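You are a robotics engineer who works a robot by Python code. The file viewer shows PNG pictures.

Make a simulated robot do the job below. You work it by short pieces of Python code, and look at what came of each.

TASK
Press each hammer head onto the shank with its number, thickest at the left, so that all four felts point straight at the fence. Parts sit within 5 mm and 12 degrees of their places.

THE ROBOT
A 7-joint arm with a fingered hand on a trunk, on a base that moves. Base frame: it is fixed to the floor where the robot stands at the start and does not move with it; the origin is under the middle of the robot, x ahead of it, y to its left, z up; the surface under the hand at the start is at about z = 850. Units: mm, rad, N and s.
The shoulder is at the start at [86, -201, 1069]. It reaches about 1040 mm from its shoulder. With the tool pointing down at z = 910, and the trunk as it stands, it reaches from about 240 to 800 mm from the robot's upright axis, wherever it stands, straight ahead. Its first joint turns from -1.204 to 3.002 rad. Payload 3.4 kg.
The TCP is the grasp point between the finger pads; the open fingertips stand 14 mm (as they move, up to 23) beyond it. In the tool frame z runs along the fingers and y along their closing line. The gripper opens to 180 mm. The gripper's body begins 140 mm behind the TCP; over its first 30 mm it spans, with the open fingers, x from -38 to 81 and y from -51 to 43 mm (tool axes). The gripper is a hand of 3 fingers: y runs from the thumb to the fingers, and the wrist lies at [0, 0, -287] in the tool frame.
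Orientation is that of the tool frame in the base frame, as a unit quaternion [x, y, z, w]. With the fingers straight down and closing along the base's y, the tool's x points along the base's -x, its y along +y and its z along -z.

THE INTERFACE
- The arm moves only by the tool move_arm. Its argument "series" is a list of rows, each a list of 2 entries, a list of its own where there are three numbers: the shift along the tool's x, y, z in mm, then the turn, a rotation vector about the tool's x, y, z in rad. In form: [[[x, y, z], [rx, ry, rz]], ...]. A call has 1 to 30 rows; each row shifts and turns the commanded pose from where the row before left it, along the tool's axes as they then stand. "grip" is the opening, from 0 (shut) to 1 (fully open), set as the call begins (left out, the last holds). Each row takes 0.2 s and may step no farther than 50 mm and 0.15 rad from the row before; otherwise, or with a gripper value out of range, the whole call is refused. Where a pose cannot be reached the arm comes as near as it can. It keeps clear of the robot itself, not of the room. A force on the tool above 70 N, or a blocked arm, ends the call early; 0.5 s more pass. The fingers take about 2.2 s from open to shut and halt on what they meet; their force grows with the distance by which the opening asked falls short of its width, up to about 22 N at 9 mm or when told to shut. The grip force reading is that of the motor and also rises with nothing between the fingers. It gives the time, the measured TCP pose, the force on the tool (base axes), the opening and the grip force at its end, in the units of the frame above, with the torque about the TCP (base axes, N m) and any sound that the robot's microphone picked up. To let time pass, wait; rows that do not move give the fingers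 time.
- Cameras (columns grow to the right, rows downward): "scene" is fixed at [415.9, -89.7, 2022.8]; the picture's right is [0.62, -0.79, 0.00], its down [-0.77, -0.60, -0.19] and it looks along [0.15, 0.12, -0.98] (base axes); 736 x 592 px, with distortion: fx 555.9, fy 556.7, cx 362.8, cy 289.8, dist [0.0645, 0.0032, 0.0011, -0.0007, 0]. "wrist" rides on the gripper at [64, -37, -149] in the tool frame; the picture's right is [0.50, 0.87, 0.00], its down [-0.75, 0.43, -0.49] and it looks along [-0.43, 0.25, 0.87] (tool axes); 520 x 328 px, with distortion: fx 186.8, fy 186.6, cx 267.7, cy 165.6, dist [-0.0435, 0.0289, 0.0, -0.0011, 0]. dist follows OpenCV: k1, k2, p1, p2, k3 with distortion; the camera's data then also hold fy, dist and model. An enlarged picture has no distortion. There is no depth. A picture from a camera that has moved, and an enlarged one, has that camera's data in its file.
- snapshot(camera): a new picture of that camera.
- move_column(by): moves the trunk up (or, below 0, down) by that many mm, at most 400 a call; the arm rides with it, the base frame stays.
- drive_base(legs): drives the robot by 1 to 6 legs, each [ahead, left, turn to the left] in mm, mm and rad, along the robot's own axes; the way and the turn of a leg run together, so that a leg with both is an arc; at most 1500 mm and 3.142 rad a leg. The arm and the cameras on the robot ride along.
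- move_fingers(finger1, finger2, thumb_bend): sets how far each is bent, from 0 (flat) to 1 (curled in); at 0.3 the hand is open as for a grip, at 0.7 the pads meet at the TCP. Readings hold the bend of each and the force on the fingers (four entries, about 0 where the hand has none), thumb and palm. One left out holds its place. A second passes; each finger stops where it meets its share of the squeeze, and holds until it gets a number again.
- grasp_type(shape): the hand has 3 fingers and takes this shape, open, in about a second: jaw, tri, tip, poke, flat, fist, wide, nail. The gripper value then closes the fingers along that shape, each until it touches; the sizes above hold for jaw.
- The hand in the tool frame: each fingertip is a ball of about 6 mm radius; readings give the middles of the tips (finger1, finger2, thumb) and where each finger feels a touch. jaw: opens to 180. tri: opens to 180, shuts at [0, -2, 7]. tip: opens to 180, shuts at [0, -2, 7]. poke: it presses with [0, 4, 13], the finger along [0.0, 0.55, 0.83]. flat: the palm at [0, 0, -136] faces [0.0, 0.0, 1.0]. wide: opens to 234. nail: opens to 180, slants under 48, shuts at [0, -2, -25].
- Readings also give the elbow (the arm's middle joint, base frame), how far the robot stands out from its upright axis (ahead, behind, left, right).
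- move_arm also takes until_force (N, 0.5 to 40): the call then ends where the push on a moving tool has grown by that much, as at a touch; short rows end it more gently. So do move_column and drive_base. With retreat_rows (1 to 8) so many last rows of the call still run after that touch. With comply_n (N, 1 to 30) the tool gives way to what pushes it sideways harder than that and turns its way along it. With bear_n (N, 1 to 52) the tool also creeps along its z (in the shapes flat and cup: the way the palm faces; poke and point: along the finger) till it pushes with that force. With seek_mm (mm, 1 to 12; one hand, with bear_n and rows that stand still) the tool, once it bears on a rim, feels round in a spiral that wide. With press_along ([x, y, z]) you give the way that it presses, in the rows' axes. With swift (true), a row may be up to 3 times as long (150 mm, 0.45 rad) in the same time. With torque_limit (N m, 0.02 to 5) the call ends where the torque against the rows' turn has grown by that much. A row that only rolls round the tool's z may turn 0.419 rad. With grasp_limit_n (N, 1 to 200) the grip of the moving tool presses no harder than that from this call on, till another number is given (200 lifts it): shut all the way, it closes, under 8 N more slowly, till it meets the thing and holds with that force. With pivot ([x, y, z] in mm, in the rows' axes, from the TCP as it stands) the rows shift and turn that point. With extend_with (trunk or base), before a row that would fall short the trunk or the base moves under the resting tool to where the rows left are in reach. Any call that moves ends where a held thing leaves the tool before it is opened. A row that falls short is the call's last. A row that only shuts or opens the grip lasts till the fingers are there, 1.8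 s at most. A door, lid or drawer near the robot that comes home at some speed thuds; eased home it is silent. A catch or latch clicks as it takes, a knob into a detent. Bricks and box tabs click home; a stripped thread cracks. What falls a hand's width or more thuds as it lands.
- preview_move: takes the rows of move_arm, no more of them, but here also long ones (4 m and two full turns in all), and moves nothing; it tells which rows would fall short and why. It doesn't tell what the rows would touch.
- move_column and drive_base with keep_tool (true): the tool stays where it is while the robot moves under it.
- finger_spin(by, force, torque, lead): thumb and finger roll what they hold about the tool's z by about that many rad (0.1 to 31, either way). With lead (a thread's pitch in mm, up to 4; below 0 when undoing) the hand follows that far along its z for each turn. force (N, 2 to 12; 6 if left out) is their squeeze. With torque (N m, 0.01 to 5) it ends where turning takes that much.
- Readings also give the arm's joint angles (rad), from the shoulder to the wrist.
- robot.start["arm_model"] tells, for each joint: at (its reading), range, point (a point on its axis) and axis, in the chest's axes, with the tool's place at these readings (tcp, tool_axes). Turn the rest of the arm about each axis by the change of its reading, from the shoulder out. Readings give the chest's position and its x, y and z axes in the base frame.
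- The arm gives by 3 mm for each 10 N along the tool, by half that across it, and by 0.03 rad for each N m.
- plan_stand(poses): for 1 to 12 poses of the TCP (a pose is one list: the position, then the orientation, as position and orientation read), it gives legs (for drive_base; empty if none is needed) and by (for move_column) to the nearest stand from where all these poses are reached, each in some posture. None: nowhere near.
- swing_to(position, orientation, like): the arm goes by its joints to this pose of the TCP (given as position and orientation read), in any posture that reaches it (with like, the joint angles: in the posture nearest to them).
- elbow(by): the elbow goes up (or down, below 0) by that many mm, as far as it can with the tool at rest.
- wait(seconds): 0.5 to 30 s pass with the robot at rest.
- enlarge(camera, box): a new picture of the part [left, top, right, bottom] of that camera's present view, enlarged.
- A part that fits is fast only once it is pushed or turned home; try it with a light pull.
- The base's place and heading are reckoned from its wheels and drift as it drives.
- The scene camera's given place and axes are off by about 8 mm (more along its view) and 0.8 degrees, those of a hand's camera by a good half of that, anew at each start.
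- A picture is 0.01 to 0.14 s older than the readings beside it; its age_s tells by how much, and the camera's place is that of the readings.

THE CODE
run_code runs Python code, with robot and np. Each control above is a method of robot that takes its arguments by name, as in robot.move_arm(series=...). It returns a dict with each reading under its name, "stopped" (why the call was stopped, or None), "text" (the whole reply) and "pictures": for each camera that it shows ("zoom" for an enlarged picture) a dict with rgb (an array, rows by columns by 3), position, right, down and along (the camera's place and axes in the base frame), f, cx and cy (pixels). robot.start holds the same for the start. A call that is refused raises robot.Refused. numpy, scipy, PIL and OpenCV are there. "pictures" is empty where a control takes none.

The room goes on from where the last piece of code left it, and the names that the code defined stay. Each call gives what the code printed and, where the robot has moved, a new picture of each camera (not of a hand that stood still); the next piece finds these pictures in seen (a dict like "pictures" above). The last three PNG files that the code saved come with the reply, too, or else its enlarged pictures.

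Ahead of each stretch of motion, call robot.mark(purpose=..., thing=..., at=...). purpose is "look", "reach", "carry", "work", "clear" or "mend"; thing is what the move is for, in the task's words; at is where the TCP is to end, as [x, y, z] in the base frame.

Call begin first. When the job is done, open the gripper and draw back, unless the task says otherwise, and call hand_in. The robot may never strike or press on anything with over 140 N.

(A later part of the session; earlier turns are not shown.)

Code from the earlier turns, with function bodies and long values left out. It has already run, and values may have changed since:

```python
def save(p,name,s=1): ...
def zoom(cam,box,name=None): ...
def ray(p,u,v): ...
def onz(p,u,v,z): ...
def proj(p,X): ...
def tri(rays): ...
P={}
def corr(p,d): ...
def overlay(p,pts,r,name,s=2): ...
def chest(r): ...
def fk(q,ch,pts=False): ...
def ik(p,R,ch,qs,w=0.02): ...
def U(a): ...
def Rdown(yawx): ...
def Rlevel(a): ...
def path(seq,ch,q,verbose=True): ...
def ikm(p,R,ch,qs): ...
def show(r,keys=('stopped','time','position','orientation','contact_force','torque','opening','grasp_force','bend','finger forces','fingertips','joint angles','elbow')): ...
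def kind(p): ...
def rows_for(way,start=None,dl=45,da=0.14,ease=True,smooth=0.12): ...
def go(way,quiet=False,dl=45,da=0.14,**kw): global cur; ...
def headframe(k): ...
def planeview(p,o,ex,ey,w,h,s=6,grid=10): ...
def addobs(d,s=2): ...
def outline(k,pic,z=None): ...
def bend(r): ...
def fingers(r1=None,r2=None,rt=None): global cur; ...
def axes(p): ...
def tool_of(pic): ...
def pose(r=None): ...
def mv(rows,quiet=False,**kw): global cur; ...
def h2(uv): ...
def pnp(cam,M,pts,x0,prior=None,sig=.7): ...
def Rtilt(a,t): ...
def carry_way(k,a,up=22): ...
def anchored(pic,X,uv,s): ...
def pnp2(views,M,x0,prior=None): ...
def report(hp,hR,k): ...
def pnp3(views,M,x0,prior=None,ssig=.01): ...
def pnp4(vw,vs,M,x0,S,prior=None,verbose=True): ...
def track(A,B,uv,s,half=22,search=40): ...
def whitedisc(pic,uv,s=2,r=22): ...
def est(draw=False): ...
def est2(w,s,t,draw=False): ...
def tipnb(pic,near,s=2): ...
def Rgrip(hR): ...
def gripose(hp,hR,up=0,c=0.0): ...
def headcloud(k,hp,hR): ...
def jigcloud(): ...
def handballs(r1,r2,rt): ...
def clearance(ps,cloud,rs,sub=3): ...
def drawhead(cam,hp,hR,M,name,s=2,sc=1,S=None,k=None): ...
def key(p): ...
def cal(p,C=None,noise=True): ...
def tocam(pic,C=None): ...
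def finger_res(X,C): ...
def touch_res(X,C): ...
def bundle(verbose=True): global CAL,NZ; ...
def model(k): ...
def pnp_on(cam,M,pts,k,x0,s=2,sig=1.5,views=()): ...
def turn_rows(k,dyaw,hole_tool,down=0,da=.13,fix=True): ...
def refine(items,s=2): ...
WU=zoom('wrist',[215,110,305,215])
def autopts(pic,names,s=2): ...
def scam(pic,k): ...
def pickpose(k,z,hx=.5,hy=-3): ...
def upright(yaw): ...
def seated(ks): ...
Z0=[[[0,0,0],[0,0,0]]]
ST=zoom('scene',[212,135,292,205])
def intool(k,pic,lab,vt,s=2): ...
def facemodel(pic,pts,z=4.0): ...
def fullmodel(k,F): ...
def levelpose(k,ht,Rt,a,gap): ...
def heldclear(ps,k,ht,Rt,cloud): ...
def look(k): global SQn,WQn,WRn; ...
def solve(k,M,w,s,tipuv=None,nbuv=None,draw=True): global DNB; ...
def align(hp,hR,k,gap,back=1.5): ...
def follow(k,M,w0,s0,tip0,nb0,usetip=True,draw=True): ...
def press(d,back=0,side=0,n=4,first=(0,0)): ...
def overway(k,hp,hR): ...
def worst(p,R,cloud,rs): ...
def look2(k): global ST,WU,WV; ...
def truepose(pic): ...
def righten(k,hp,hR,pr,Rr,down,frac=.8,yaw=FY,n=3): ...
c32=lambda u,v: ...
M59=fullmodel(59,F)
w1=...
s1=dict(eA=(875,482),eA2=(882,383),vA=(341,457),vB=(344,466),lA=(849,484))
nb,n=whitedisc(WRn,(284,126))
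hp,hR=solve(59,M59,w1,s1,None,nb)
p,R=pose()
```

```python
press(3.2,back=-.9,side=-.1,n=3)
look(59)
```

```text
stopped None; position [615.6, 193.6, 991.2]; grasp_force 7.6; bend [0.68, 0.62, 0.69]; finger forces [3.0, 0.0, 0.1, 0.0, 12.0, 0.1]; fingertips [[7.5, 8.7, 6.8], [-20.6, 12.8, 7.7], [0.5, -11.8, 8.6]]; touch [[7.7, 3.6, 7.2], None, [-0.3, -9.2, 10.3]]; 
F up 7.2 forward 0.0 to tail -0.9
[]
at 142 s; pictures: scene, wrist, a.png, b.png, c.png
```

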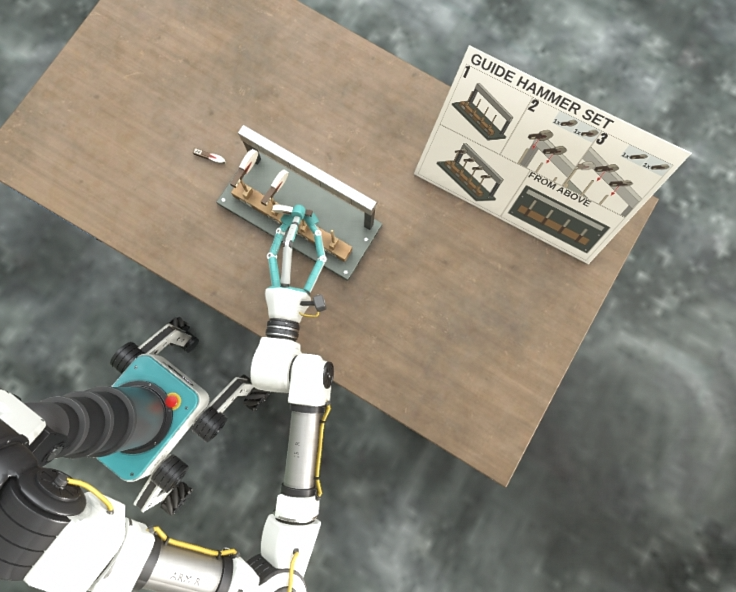

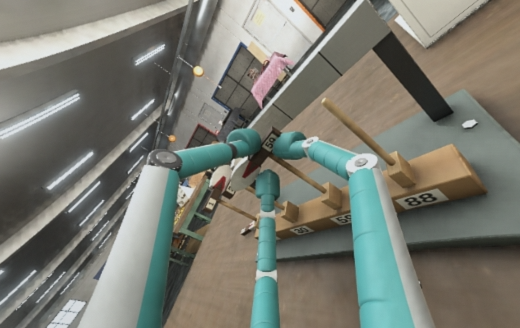

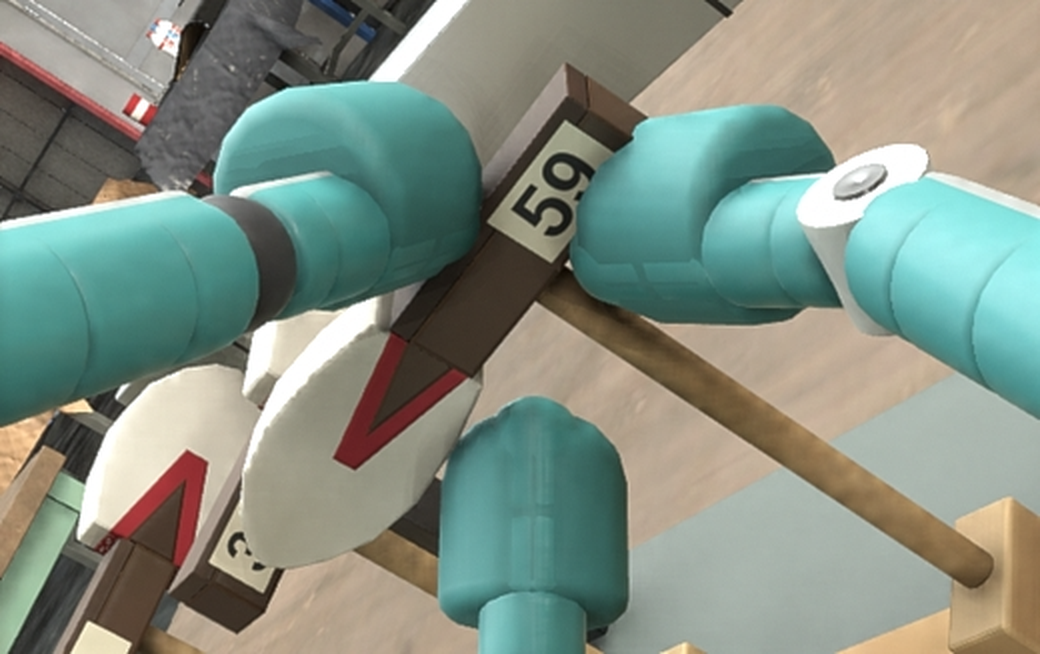

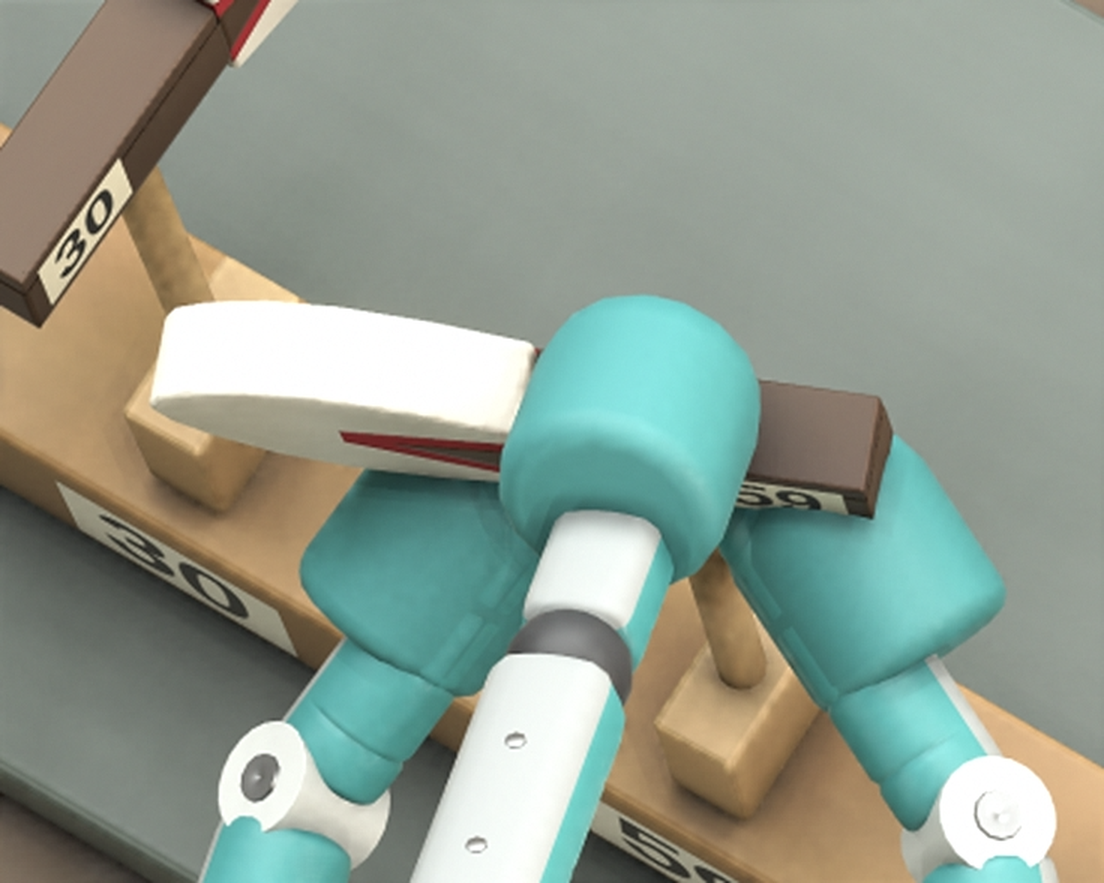

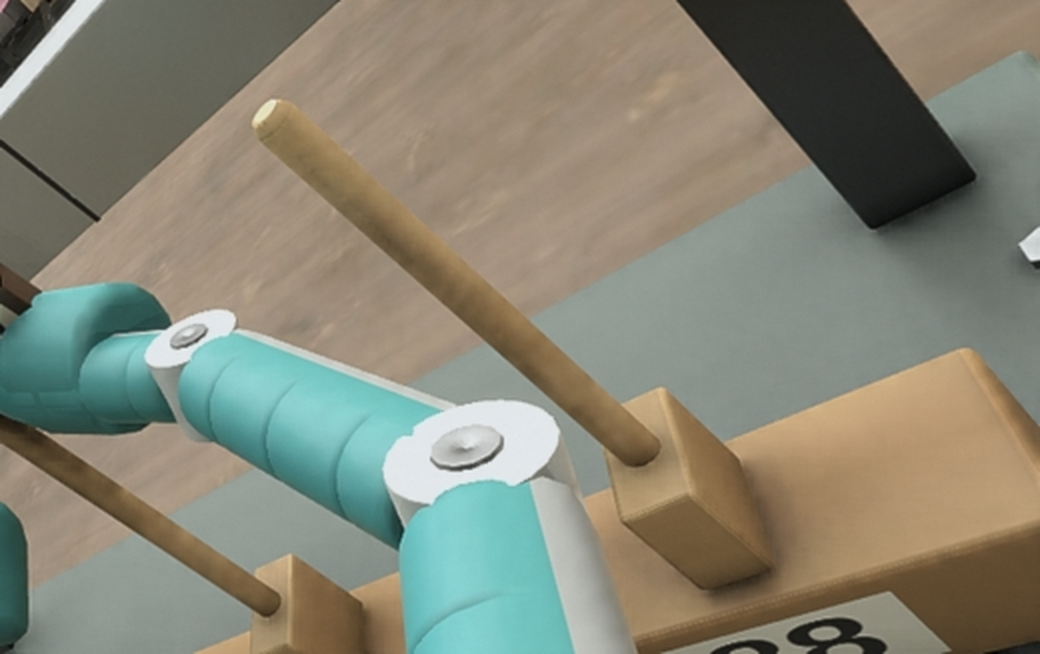

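```python
w1=dict(lA=(565,119),lC=(550,263),lD=(487,222),vA=(333,458),vB=(355,469),tri=(369,433),rA=(390,334),rB=(467,376),eA=(569,95),eA2=(565,63))
s1=dict(eA=(866,492),eA2=(880,397),vA=(340,432),vB=(343,443),lA=(841,494))
nb,n=whitedisc(WRn,(265,113));print(nb,n)
hp,hR=solve(59,M59,w1,s1,None,nb)
p,R=pose();print('head in tool',R.T@(hp-p))
```

```text
[264.57 110.66] 199
anchor shift [-0.07  0.2   0.1 ]
pos [623.54 200.39 993.63] +- [0.11 0.11 0.11] rot +- [0.65 0.95 0.33] scale [0.5 0.4] slide -1.7 rms 0.55
[('lA', [0.3, 0.7]), ('lC', [0.4, 0.2]), ('lD', [-0.7, 0.5]), ('vA', [0.1, -0.2]), ('vB', [-0.4, 0.1]), ('tri', [-0.8, 0.2]), ('rA', [0.8, -0.8]), ('rB', [0.3, 0.8]), ('eA', [-0.6, 0.2]), ('eA2', [-0.3, -0.5]), ('eA', [-0.4, -0.5]), ('eA2', [0.5, 0.4]), ('vA', [0.1, 0.4]), ('vB', [1.0, -0.4]), ('lA', [1.2, -0.3])]
mouth: forward -0.24, to tail -0.28, above tip -4.00; lean forward -0.8, to tail -1.7; yaw 119.1
head in tool [-1.91 -3.19 10.66]
at 142 s; pictures: a.png, b.png
```

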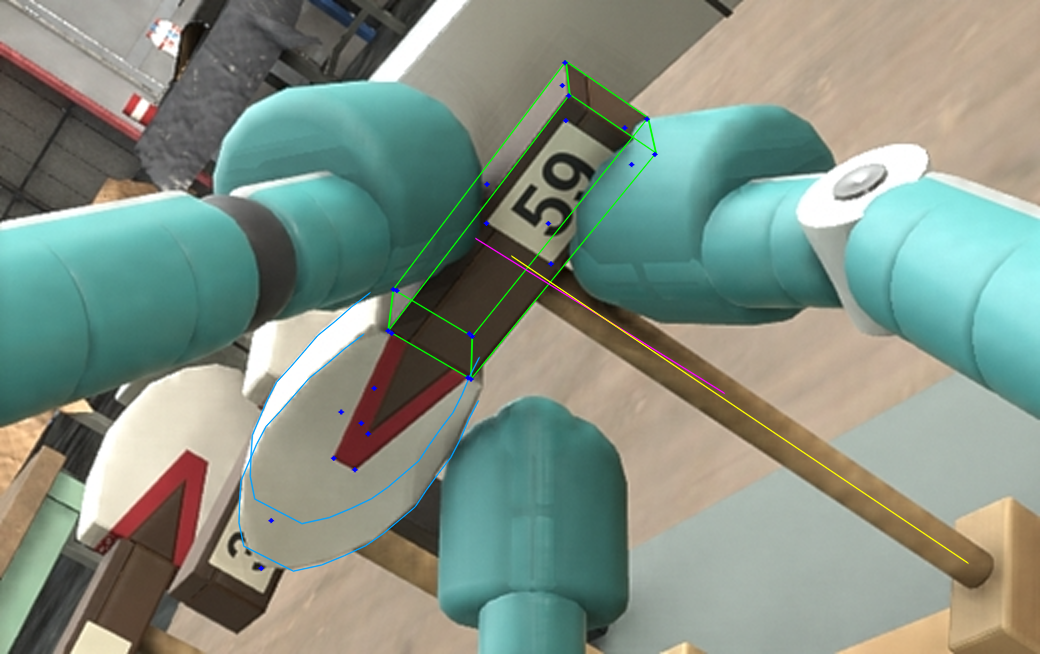

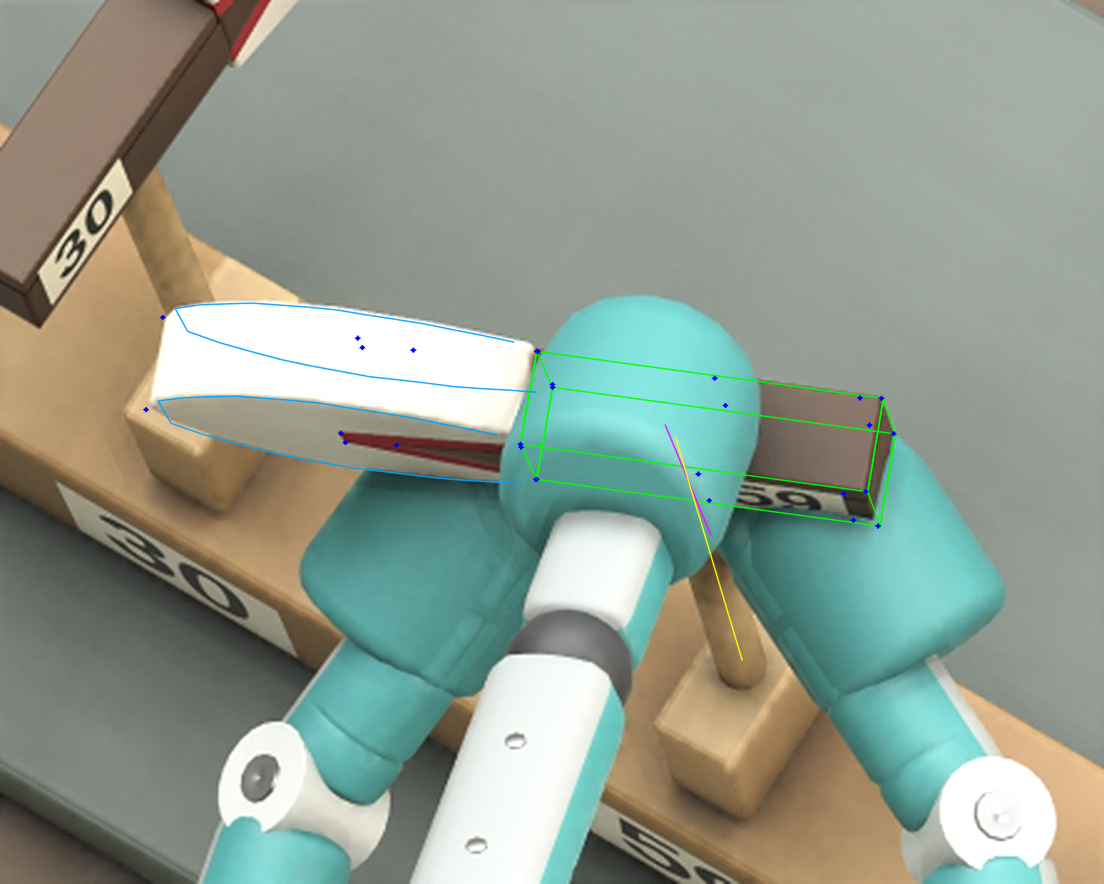

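```python
press(1.8,back=-.4,side=.2,n=2)
look(59)
way=overway(59,hp,hR);rows,ps=rows_for(way)
print(len(rows),robot.preview_move(series=rows)['text'])
cloud=np.vstack([jigcloud(),seated([1,30])]);hc=headcloud(59,hp,hR)
print('jig',clearance([pose()]+ps,cloud,(32,32,32)));print('head',clearance([pose()]+ps,hc,(32,32,32)))
```

```text
stopped None; position [617.2, 193.3, 990.1]; grasp_force 8.1; bend [0.68, 0.62, 0.69]; finger forces [2.7, 0.1, 0.1, 0.0, 12.8, 0.0]; fingertips [[7.3, 8.0, 6.4], [-20.6, 12.8, 7.7], [0.2, -13.2, 9.1]]; touch [[8.0, 3.8, 6.5], None, [0.5, -9.5, 8.4]]; 
F up 10.0 forward -1.8 to tail -1.6
[]
13 every row is in reach
fingertips at the last pose, as now bent (base frame): [[618.0, 188.0, 986.0], [600.0, 210.0, 985.0], [633.0, 205.0, 984.0]]
jig [7, 7, 10, 16, 18, 20, 23, 27, 29, 30, 30, 31, 29, 16]
head [4, 5, 17, 26, 28, 29, 30, 31, 30, 26, 21, 17, 14, 7]
at 143 s; pictures: scene, wrist, a.png, b.png, c.png
```

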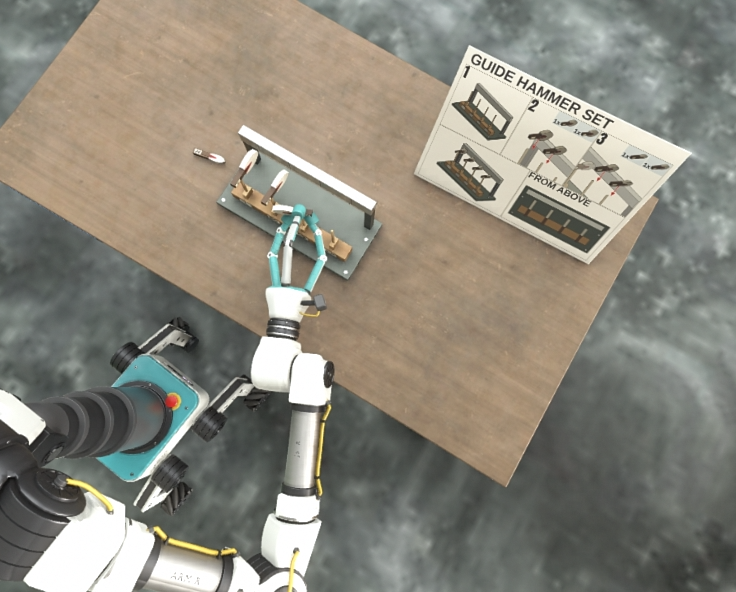

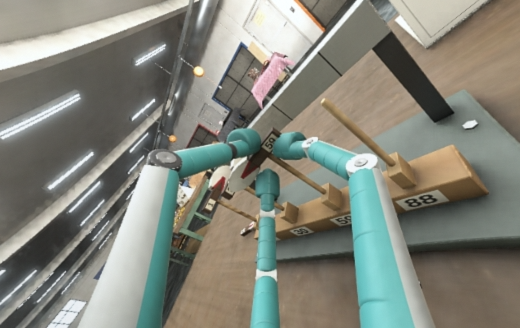

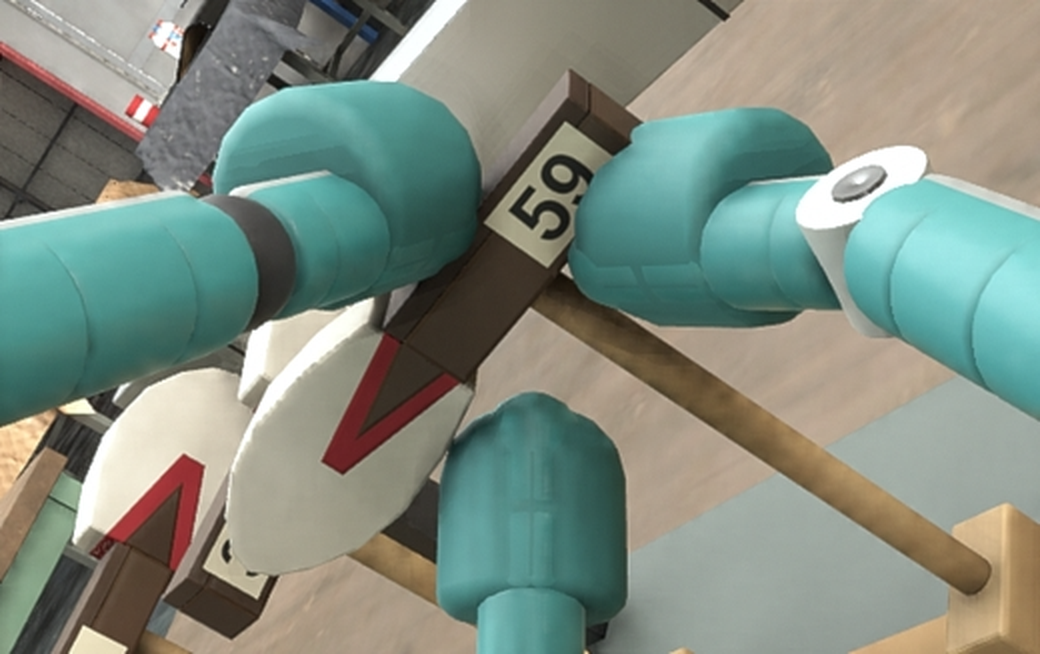

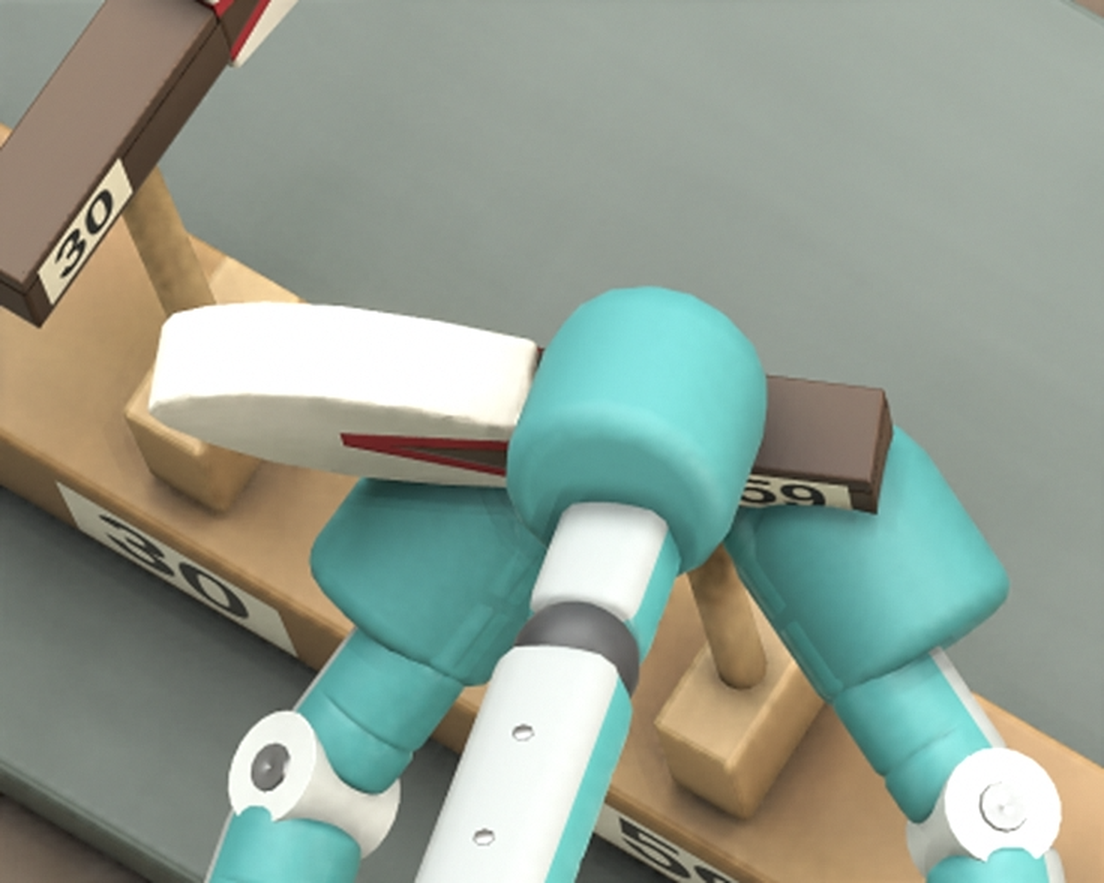

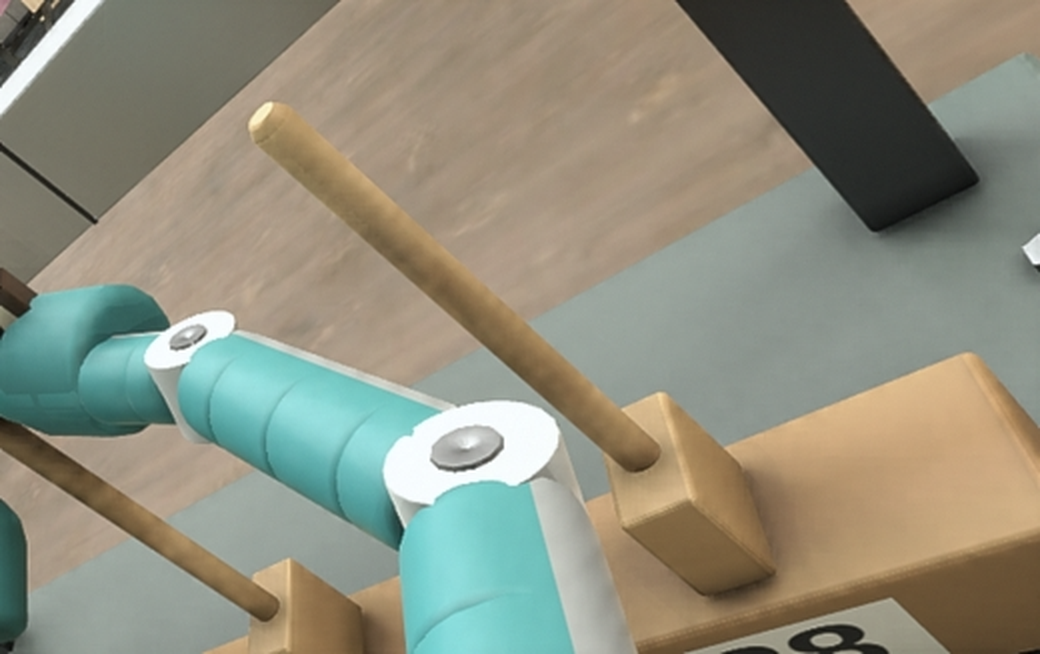

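```python
w1=dict(lA=(565,121),lC=(547,268),lD=(484,224),vA=(321,462),vB=(343,474),tri=(359,437),rA=(384,333),rB=(461,380),eA=(570,96),eA2=(569,68))
s1=dict(eA=(873,485),eA2=(884,389),vA=(341,434),vB=(344,446),lA=(847,486))
nb,n=whitedisc(WRn,(261,115))
hp,hR=solve(59,M59,w1,s1,None,nb,draw=False);hp59,hR59=hp,hR
p,R=pose();way=overway(59,hp,hR);way[0]=(way[0][0]-[0,0,3],way[0][1])
rows,ps=rows_for(way,start=(p-[0,0,6],R))
print(clearance(ps,headcloud(59,hp,hR),(32,32,32)),clearance(ps,cloud,(32,32,32)))
robot.mark(purpose='reach',thing='hammer head 59',at=way[-1][0].round().tolist())
cur=robot.move_arm(series=Z0+rows,grip=0.285);show(cur);print(way[-1][0],pose()[0])
look2(59)
```

```text
anchor shift [-0.35  0.51 -0.15]
pos [623.95 200.4  993.34] +- [0.11 0.12 0.11] rot +- [0.7  0.99 0.33] scale [0.5 1.4] slide -1.6 rms 0.66
mouth: forward -0.20, to tail -0.25, above tip -4.29; lean forward 2.2, to tail -0.0; yaw 120.6
[6, 16, 26, 29, 30, 31, 31, 30, 26, 21, 17, 14, 8] [7, 10, 16, 18, 20, 24, 27, 29, 30, 30, 31, 29, 16]
stopped None; time 148.3; position [621.9, 197.5, 999.5]; orientation [0.867, -0.498, -0.004, 0.007]; contact_force [-0.1, -0.1, -0.1]; torque [-0.01, 0.0, -0.01]; opening 52.5; grasp_force 0.1; bend [0.58, 0.58, 0.58]; finger forces [0.1, 0.0, 0.0, 0.0, 0.0, 0.1]; fingertips [[27.6, 16.9, 7.5], [-27.8, 17.3, 6.0], [0.2, -32.7, 6.4]]; joint angles [1.527, 0.595, -1.218, 1.295, -1.737, 1.854, 0.134]; elbow [371.6, -35.1, 1202.7]; 
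[620.19 197.88 999.73] [621.33 196.33 998.88]
at 148 s; pictures: scene, wrist, a.png, b.png
```

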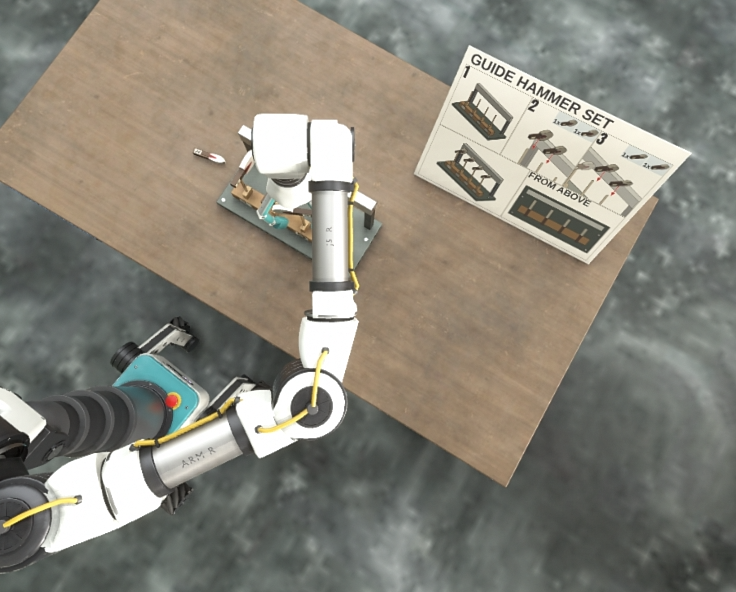

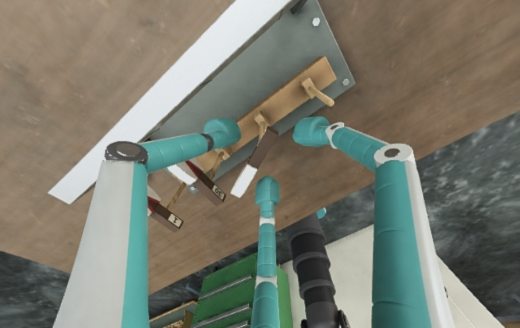

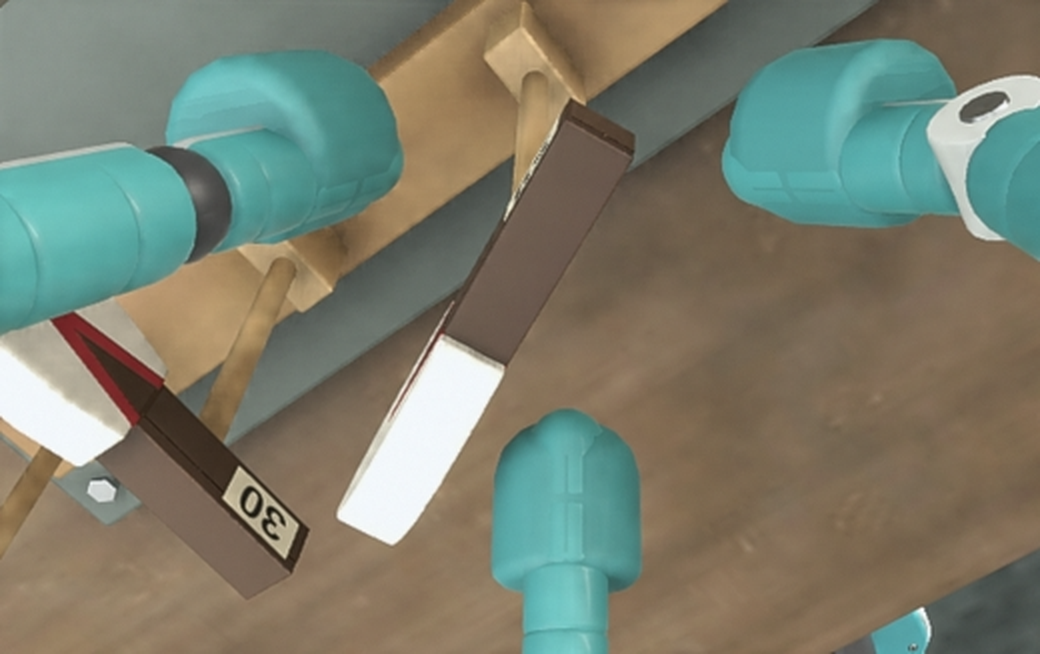

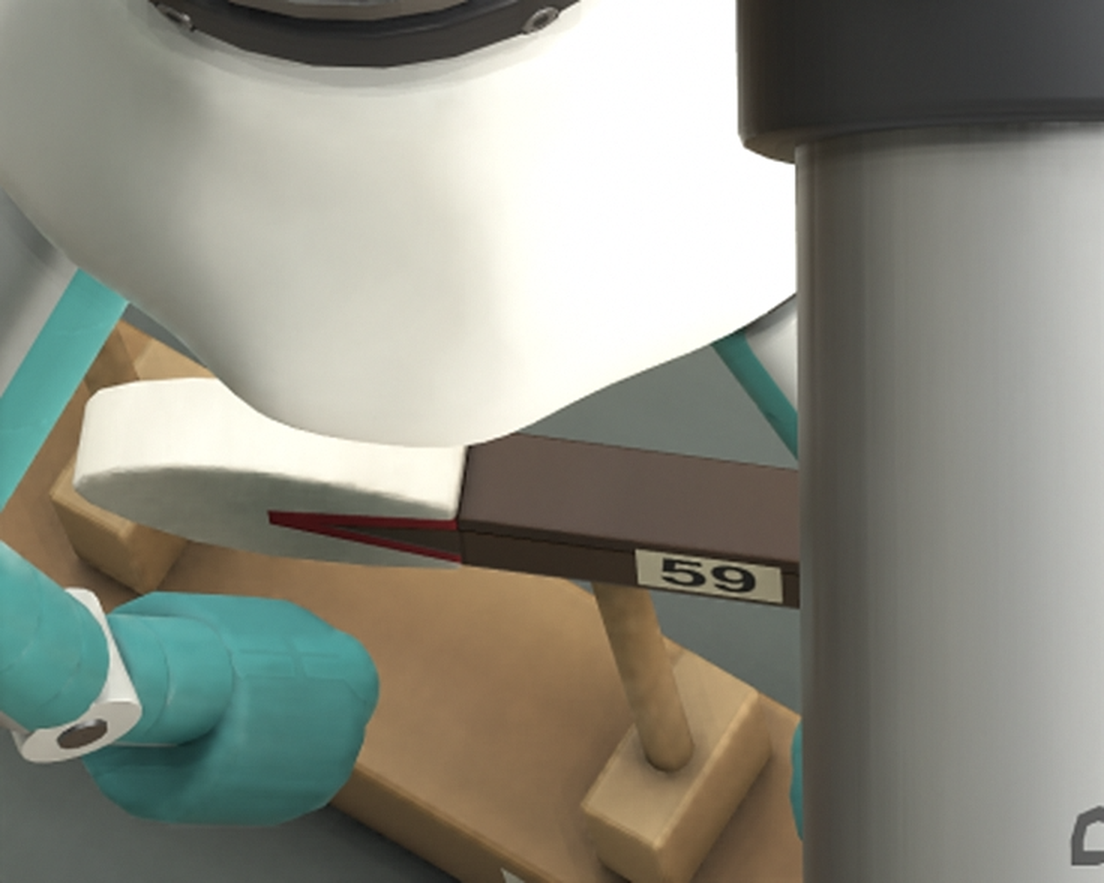

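```python
WV=zoom('wrist',[270,5,390,115]);save(WV,'c.png',2)
refine([(WU,'b59',534,80),(WU,'b30',284,267),(WU,'boltFL',101,489)])
pr,Rr=truepose(WU)
w=dict(eA2=(566,115),eA=(632,155),eB2=(572,99),eB=(635,136),tip2=(337,516),mA2=(443,334),mA=(507,367))
s=dict(vA=(268,511),vB=(270,523),lD=(635,547),lC=(640,585),lA=(781,566),lB=(783,604),tip=(75,485))
hp,hR=pnp_on(cal(WU),M59,w,59,(hp59,hR59),views=[(scam(ST,59),s,1.5)])
print(pr,'head in tool',Rr.T@(hp-pr),'tip in tool',Rr.T@(P['s59']-pr))
drawhead(cal(WU),hp,hR,M59,'a.png',2,1,P['s59'],59);drawhead(scam(ST,59),hp,hR,M59,'b.png',1.5,1,P['s59'],59)
```

```text
pose fix [-1.27  0.86 -0.14 -0.05  0.03 -0.03] res mm [ 0.2  0.3 -0.3  0.1  0.1 -0.2]
pos [623.95 200.28 993.59] +- [0.09 0.11 0.24] rot+- [0.53 0.91 0.16] rms 1.41 off [-0.58  0.06]
yaw 120.8 lean: to thumb side 7.0, to tail 3.2; depth 4.0
[619.98 197.09 998.74] head in tool [-0.75 -5.12  5.05] tip in tool [-0.61 -5.2   6.91]
at 148 s; pictures: c.png, a.png, b.png
```

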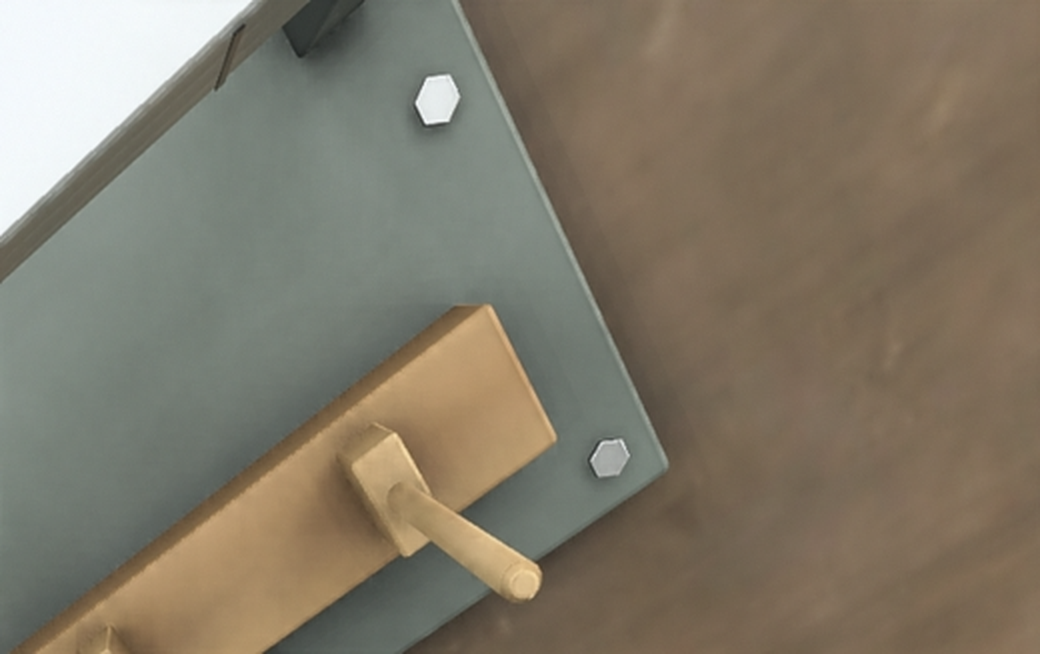

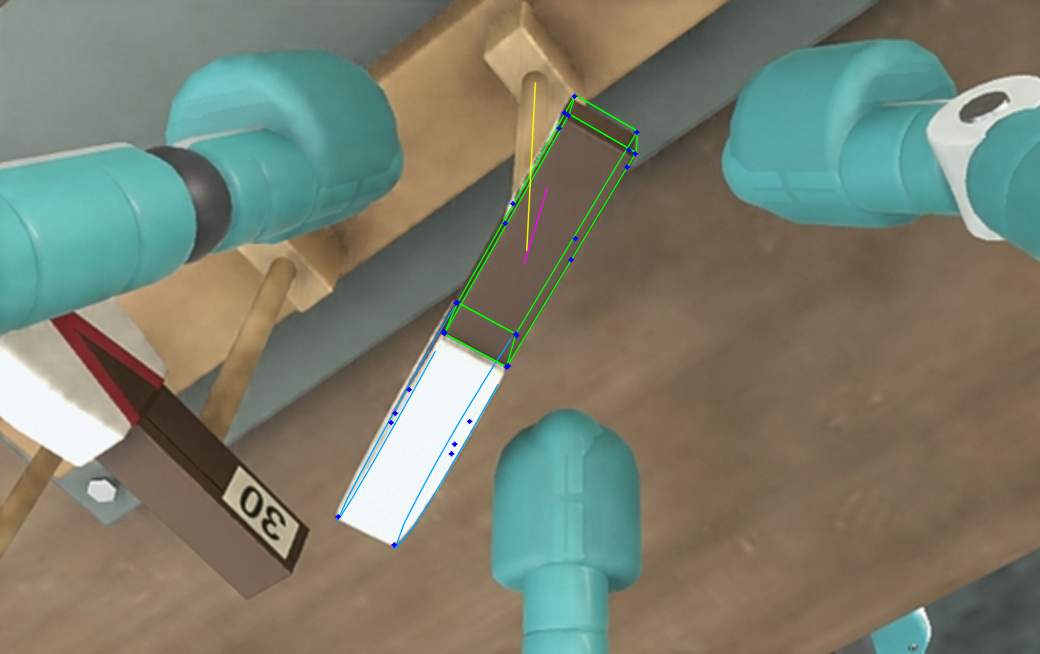

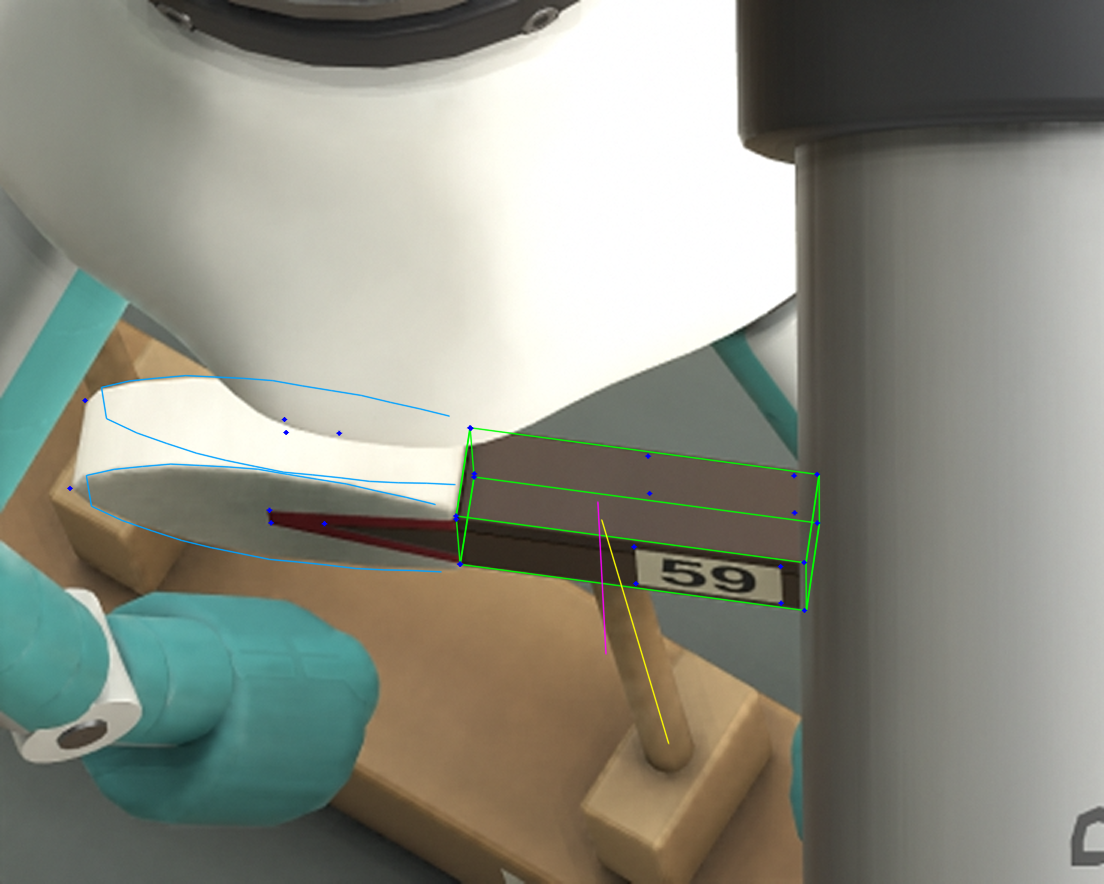

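```python
hp59,hR59=hp,hR
mv([(-.3,-.5,-1.8),(0,0,0)],grip=0.15,quiet=True)
mv([(0,0,0)],grip=0,quiet=True);print(cur['text'])
look2(59)
```

```text
time: 150.7
position: [620.7, 197.9, 1000.9]
orientation: [0.867, -0.498, -0.004, 0.007]
contact_force: [-1.9, 0.3, 0.6]
mean force: [-0.22, 0.19, -0.14]
torque: [-0.01, 0.0, 0.01]
opening: 9.9
grasp_force: 12.5
shape: jaw
bend: [0.68, 0.69, 0.66]
finger forces: [0.1, 1.5, 0.0, 0.0, 0.9, 0.0]
fingertips: [[10.0, 5.9, 7.3], [-6.4, 5.4, 8.3], [0.8, -15.3, 8.7]]
touch: [-, [-6.1, 0.0, 8.8], [0.0, -11.5, 7.7]]
joint angles: [1.553, 0.599, -1.255, 1.295, -1.707, 1.838, 0.141]
elbow: [371.0, -35.3, 1208.3]
joints allow a turn about the tool's z of: [2.793, -3.142]
trunk travel left (down, up): [-328.0, 215.0]
robot x, y, heading: [-0.1, 356.8, 0.001]
stands out: [718.0, 260.0, 259.0, 480.0]
chest position: [20.8, 351.9, 1220.7]
chest axes: [[0.9985, 0.0007, -0.0539], [-0.0005, 1.0, 0.0038], [0.0539, -0.0038, 0.9985]]
at 151 s; pictures: scene, wrist, a.png, b.png
```

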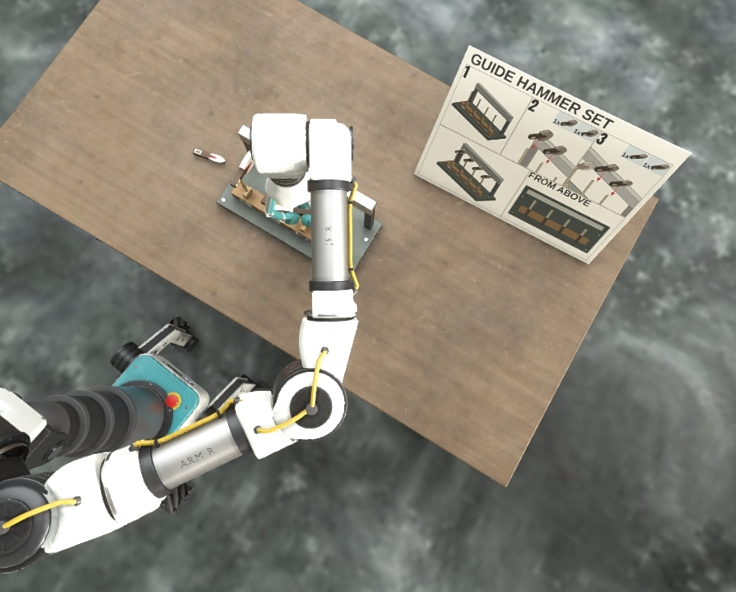

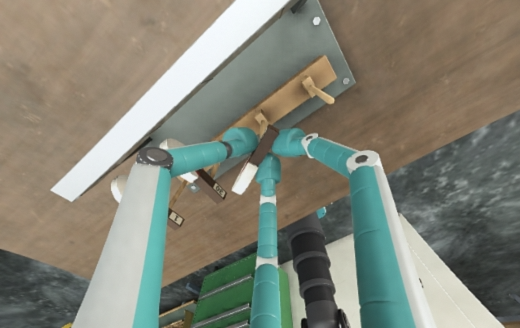

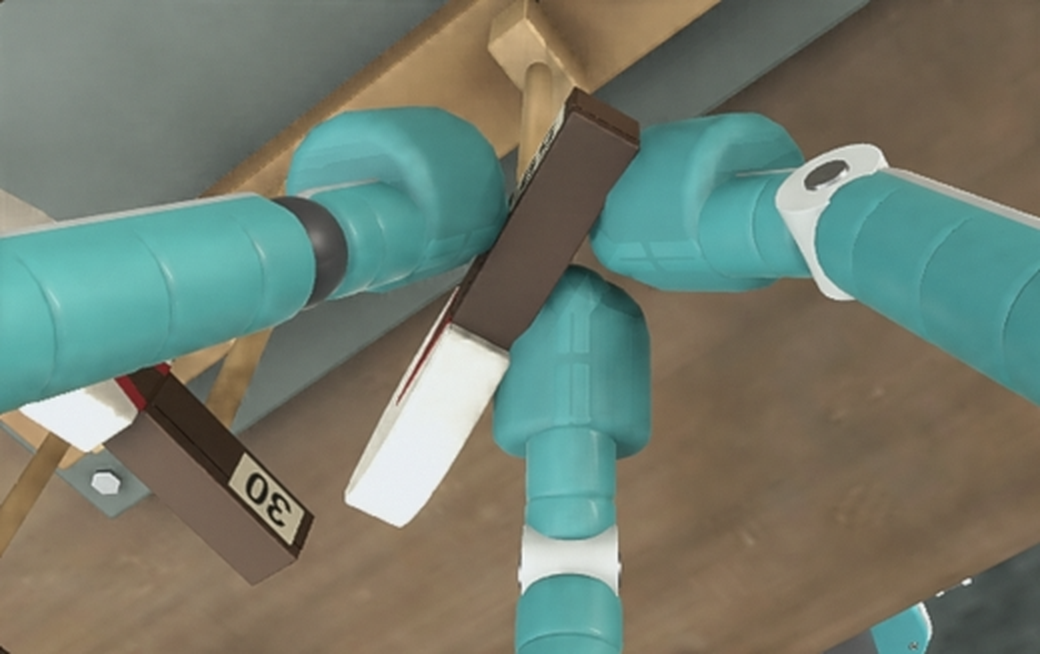

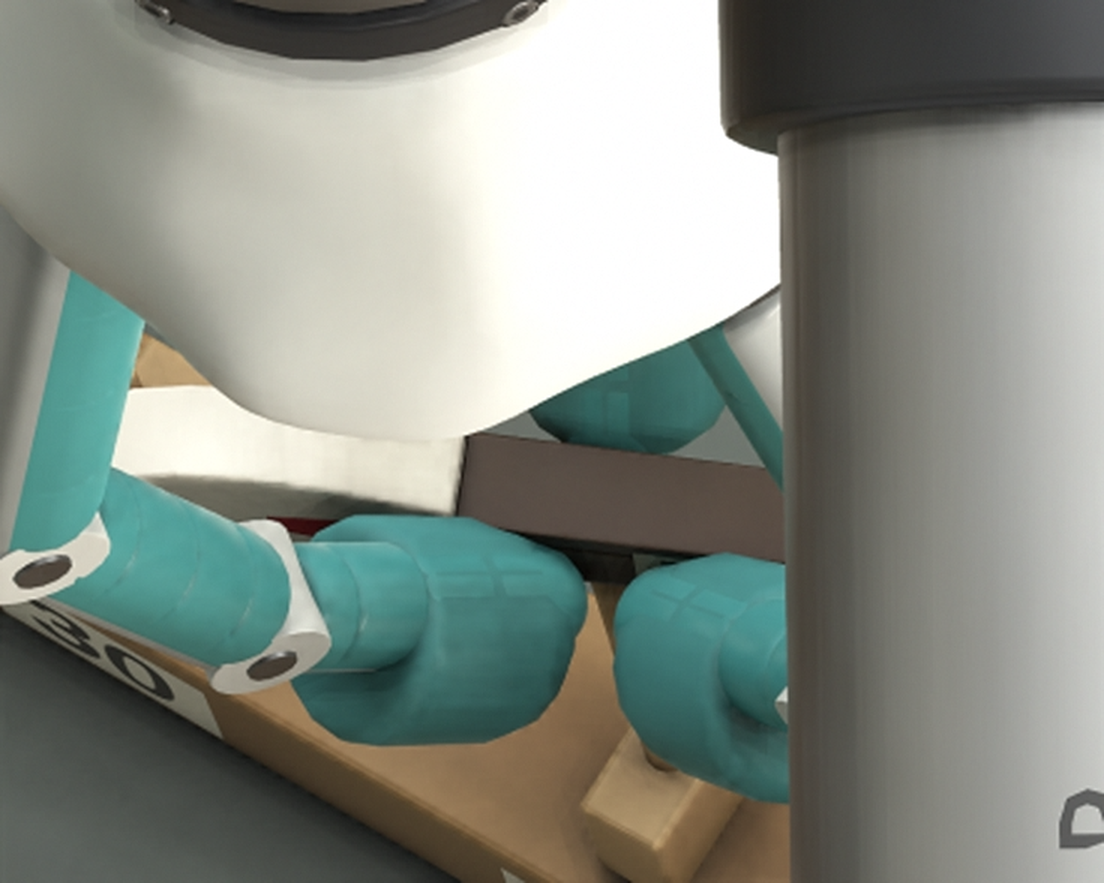

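```python
cur=robot.wait(seconds=.5);print(cur['text'])
look2(59)
```

```text
time: 151.2
position: [621.6, 197.2, 999.6]
orientation: [0.867, -0.498, -0.004, 0.007]
contact_force: [0.7, 1.9, -0.6]
mean force: [0.35, 1.16, -0.02]
torque: [-0.02, 0.0, -0.03]
opening: 11.7
grasp_force: 22.0
shape: jaw
bend: [0.71, 0.71, 0.66]
finger forces: [0.0, 21.1, 0.0, 0.0, 23.1, 0.0]
fingertips: [[3.7, 3.7, 4.5], [-1.2, 4.8, 5.6], [-0.1, -13.1, 5.9]]
touch: [-, [0.5, 3.3, 6.5], [0.0, -10.4, 6.1]]
joint angles: [1.553, 0.599, -1.255, 1.295, -1.709, 1.838, 0.141]
elbow: [371.0, -35.3, 1208.3]
trunk travel left (down, up): [-328.0, 215.0]
robot x, y, heading: [-0.2, 356.8, 0.001]
stands out: [719.0, 260.0, 259.0, 480.0]
chest position: [21.4, 352.0, 1220.6]
chest axes: [[0.9985, 0.0008, -0.0546], [-0.0006, 1.0, 0.0037], [0.0546, -0.0037, 0.9985]]
at 151 s; pictures: scene, wrist, a.png, b.png
```

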